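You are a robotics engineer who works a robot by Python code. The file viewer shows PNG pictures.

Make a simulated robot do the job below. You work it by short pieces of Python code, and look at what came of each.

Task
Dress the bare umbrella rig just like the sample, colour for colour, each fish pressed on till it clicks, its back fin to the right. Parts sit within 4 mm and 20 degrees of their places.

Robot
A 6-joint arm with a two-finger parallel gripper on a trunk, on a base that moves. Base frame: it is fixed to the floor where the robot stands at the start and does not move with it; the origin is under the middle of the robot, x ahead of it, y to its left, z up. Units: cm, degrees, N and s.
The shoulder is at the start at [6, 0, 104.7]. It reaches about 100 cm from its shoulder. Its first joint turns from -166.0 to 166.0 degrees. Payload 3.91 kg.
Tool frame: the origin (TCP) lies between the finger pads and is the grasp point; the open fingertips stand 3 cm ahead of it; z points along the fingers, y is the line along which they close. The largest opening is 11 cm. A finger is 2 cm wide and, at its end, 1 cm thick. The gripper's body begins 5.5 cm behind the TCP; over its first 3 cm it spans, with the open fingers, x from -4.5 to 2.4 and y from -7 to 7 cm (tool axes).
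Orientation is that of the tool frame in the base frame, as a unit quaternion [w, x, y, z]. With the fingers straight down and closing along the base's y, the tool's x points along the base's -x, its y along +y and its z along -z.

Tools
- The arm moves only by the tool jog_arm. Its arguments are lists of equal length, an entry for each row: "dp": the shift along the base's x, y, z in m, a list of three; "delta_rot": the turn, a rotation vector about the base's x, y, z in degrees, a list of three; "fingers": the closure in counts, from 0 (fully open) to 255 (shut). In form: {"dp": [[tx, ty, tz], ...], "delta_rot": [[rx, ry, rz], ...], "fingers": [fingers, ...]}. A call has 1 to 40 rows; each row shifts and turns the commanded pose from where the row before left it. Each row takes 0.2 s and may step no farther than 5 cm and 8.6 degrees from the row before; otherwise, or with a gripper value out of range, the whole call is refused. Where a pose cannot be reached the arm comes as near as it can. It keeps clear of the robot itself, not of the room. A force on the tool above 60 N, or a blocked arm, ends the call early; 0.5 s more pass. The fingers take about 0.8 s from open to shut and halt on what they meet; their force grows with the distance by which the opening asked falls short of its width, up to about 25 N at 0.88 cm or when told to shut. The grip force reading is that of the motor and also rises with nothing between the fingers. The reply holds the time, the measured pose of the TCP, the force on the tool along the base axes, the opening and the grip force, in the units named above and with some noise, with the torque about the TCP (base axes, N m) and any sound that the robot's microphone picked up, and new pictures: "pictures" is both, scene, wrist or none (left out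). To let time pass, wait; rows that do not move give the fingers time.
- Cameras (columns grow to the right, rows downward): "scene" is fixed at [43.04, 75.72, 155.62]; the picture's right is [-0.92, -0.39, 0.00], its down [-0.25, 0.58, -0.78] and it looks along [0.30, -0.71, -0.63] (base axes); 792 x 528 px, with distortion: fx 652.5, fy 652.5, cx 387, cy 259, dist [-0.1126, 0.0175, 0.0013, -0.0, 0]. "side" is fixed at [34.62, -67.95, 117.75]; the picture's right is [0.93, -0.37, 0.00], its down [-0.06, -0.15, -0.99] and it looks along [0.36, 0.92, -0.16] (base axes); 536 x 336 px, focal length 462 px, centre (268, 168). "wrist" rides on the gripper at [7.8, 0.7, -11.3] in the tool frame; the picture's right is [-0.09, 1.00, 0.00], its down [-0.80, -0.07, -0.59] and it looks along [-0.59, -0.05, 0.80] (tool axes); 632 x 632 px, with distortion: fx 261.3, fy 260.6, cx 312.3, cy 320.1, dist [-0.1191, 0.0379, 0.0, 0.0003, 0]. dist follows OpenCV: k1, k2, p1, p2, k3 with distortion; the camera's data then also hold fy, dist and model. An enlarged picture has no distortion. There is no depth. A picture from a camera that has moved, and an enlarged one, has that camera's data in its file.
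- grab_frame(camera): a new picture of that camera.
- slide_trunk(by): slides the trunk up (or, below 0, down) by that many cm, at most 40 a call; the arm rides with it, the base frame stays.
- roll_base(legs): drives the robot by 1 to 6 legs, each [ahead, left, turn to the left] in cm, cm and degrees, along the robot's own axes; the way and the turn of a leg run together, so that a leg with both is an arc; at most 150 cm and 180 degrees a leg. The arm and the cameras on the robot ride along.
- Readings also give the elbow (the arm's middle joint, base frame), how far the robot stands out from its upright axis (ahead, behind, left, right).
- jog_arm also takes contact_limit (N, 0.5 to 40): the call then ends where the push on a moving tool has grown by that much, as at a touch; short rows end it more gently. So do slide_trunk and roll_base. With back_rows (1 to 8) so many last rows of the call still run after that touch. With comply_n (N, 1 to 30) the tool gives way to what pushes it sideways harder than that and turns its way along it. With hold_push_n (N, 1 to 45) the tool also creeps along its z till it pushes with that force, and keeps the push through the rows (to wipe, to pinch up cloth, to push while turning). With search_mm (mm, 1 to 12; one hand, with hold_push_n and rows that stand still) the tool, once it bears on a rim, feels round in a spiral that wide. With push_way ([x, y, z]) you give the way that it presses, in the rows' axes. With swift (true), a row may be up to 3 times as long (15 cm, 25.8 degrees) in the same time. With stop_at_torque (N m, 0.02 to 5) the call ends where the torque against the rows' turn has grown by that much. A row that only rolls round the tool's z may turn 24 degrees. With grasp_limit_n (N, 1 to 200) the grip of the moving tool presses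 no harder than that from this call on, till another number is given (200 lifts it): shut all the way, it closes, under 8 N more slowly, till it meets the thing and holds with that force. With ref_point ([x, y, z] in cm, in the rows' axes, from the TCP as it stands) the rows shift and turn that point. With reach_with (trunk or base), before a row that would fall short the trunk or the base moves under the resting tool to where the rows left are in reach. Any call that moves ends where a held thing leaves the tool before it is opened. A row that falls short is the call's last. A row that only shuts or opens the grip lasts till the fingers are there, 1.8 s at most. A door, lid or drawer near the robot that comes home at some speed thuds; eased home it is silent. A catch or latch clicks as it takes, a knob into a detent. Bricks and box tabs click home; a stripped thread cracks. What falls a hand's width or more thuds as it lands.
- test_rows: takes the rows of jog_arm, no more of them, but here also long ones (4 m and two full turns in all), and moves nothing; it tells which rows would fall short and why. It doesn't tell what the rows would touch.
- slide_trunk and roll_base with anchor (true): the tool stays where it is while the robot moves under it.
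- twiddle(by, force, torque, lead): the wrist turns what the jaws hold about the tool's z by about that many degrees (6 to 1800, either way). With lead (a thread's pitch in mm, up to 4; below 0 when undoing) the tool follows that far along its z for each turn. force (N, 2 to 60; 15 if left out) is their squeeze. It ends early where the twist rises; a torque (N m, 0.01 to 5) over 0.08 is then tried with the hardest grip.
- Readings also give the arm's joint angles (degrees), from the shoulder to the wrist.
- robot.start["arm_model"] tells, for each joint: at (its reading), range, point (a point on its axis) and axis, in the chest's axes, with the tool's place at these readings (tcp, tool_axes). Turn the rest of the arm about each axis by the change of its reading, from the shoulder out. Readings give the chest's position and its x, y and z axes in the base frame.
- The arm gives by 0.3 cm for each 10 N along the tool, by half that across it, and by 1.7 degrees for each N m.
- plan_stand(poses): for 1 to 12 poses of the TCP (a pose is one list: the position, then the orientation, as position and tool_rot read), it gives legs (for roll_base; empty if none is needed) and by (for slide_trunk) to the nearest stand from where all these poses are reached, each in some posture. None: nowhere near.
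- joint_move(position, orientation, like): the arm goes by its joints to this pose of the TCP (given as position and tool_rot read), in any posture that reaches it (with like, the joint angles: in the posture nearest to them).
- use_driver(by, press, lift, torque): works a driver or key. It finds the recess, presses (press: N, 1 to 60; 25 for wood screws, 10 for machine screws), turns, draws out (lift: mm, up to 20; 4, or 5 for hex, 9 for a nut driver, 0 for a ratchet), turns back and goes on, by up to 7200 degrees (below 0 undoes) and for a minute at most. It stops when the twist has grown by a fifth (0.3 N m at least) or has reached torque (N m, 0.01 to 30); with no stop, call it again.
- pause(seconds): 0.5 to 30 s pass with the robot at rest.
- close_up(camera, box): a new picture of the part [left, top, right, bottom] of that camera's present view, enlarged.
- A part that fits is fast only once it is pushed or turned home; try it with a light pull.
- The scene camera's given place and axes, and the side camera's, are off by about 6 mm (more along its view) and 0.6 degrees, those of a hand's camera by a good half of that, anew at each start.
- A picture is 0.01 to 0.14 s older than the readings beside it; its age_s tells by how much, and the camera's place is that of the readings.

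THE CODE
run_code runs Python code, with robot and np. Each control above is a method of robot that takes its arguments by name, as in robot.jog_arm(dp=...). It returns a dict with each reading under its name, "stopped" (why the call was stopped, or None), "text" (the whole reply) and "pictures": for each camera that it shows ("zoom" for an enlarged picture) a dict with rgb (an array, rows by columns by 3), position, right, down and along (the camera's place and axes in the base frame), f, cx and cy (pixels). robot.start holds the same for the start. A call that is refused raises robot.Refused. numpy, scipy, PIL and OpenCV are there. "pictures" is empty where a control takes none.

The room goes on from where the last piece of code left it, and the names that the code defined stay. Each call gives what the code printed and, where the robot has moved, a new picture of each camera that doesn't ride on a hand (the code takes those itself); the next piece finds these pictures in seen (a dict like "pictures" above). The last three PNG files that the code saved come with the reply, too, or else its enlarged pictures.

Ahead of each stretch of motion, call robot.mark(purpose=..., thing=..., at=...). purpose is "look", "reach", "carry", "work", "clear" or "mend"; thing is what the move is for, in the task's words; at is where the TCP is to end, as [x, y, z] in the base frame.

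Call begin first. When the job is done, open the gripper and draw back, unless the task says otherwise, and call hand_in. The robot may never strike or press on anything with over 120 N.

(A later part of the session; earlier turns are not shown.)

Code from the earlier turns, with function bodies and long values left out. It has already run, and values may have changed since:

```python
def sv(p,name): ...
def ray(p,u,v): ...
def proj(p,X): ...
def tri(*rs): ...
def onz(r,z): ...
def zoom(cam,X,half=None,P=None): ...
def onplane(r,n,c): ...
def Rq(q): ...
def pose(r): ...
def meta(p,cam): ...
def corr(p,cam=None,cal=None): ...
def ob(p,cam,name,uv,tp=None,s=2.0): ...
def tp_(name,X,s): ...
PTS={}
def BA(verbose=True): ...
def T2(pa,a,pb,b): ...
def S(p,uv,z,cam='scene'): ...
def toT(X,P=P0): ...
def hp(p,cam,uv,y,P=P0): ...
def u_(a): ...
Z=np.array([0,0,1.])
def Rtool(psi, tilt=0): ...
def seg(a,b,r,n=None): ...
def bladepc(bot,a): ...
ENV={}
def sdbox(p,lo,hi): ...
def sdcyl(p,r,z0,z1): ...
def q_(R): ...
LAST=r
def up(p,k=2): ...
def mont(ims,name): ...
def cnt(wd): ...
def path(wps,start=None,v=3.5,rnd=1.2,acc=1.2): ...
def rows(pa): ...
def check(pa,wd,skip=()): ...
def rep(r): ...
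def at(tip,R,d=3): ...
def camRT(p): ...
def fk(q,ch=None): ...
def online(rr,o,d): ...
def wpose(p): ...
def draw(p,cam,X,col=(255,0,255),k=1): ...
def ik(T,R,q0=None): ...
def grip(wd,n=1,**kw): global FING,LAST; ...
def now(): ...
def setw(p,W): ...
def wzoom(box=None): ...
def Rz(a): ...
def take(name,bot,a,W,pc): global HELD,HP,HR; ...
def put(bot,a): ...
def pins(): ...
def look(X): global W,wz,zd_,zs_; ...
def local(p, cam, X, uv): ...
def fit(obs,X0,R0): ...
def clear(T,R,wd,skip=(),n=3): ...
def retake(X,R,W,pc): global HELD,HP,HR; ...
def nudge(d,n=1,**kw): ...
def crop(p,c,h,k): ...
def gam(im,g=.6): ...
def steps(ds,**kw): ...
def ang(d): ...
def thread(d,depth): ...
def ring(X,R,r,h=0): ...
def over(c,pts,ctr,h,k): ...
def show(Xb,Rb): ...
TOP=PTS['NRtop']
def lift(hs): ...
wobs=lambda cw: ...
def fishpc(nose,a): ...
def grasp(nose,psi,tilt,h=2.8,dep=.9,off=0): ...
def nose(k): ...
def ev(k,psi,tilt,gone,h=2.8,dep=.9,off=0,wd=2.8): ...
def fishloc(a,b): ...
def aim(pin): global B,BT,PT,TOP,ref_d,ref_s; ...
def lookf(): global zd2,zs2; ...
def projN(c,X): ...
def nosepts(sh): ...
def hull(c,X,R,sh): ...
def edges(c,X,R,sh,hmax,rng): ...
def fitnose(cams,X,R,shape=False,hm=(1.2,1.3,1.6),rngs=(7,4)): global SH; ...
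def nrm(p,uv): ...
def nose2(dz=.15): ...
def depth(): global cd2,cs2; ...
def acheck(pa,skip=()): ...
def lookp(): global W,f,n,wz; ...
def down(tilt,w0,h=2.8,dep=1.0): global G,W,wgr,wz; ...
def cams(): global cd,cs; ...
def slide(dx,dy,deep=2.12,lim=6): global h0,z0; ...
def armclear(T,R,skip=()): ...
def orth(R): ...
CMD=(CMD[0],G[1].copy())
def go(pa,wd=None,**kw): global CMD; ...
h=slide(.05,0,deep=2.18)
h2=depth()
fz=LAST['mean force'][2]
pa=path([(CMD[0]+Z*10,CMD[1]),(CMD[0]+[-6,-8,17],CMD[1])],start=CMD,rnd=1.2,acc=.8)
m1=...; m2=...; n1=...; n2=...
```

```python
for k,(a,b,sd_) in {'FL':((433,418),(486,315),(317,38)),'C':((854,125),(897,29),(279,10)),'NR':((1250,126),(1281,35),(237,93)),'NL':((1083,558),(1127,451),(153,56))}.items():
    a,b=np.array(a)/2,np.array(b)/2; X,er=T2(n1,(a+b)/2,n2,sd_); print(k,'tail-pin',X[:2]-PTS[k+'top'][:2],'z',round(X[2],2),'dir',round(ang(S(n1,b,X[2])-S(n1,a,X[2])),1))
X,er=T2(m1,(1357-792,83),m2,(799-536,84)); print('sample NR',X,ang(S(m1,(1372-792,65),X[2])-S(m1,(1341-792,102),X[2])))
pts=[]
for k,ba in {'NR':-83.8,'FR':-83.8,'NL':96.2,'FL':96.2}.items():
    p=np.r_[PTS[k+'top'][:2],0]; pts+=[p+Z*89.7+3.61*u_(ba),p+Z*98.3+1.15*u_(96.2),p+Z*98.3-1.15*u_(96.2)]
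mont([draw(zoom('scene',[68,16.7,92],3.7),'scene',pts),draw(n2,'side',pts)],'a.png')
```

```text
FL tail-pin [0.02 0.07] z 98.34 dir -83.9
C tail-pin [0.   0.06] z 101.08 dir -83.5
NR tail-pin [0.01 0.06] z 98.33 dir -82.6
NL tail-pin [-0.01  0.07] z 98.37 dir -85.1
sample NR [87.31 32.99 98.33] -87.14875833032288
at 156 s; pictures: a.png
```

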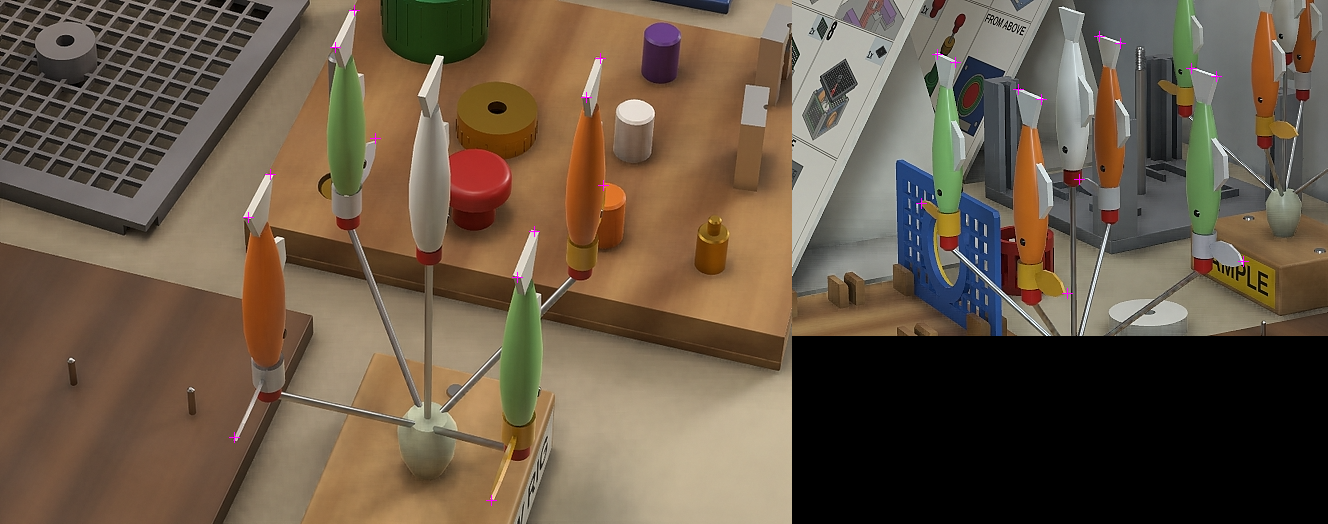

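Request:
hand_in()

```text
Handed in.
```

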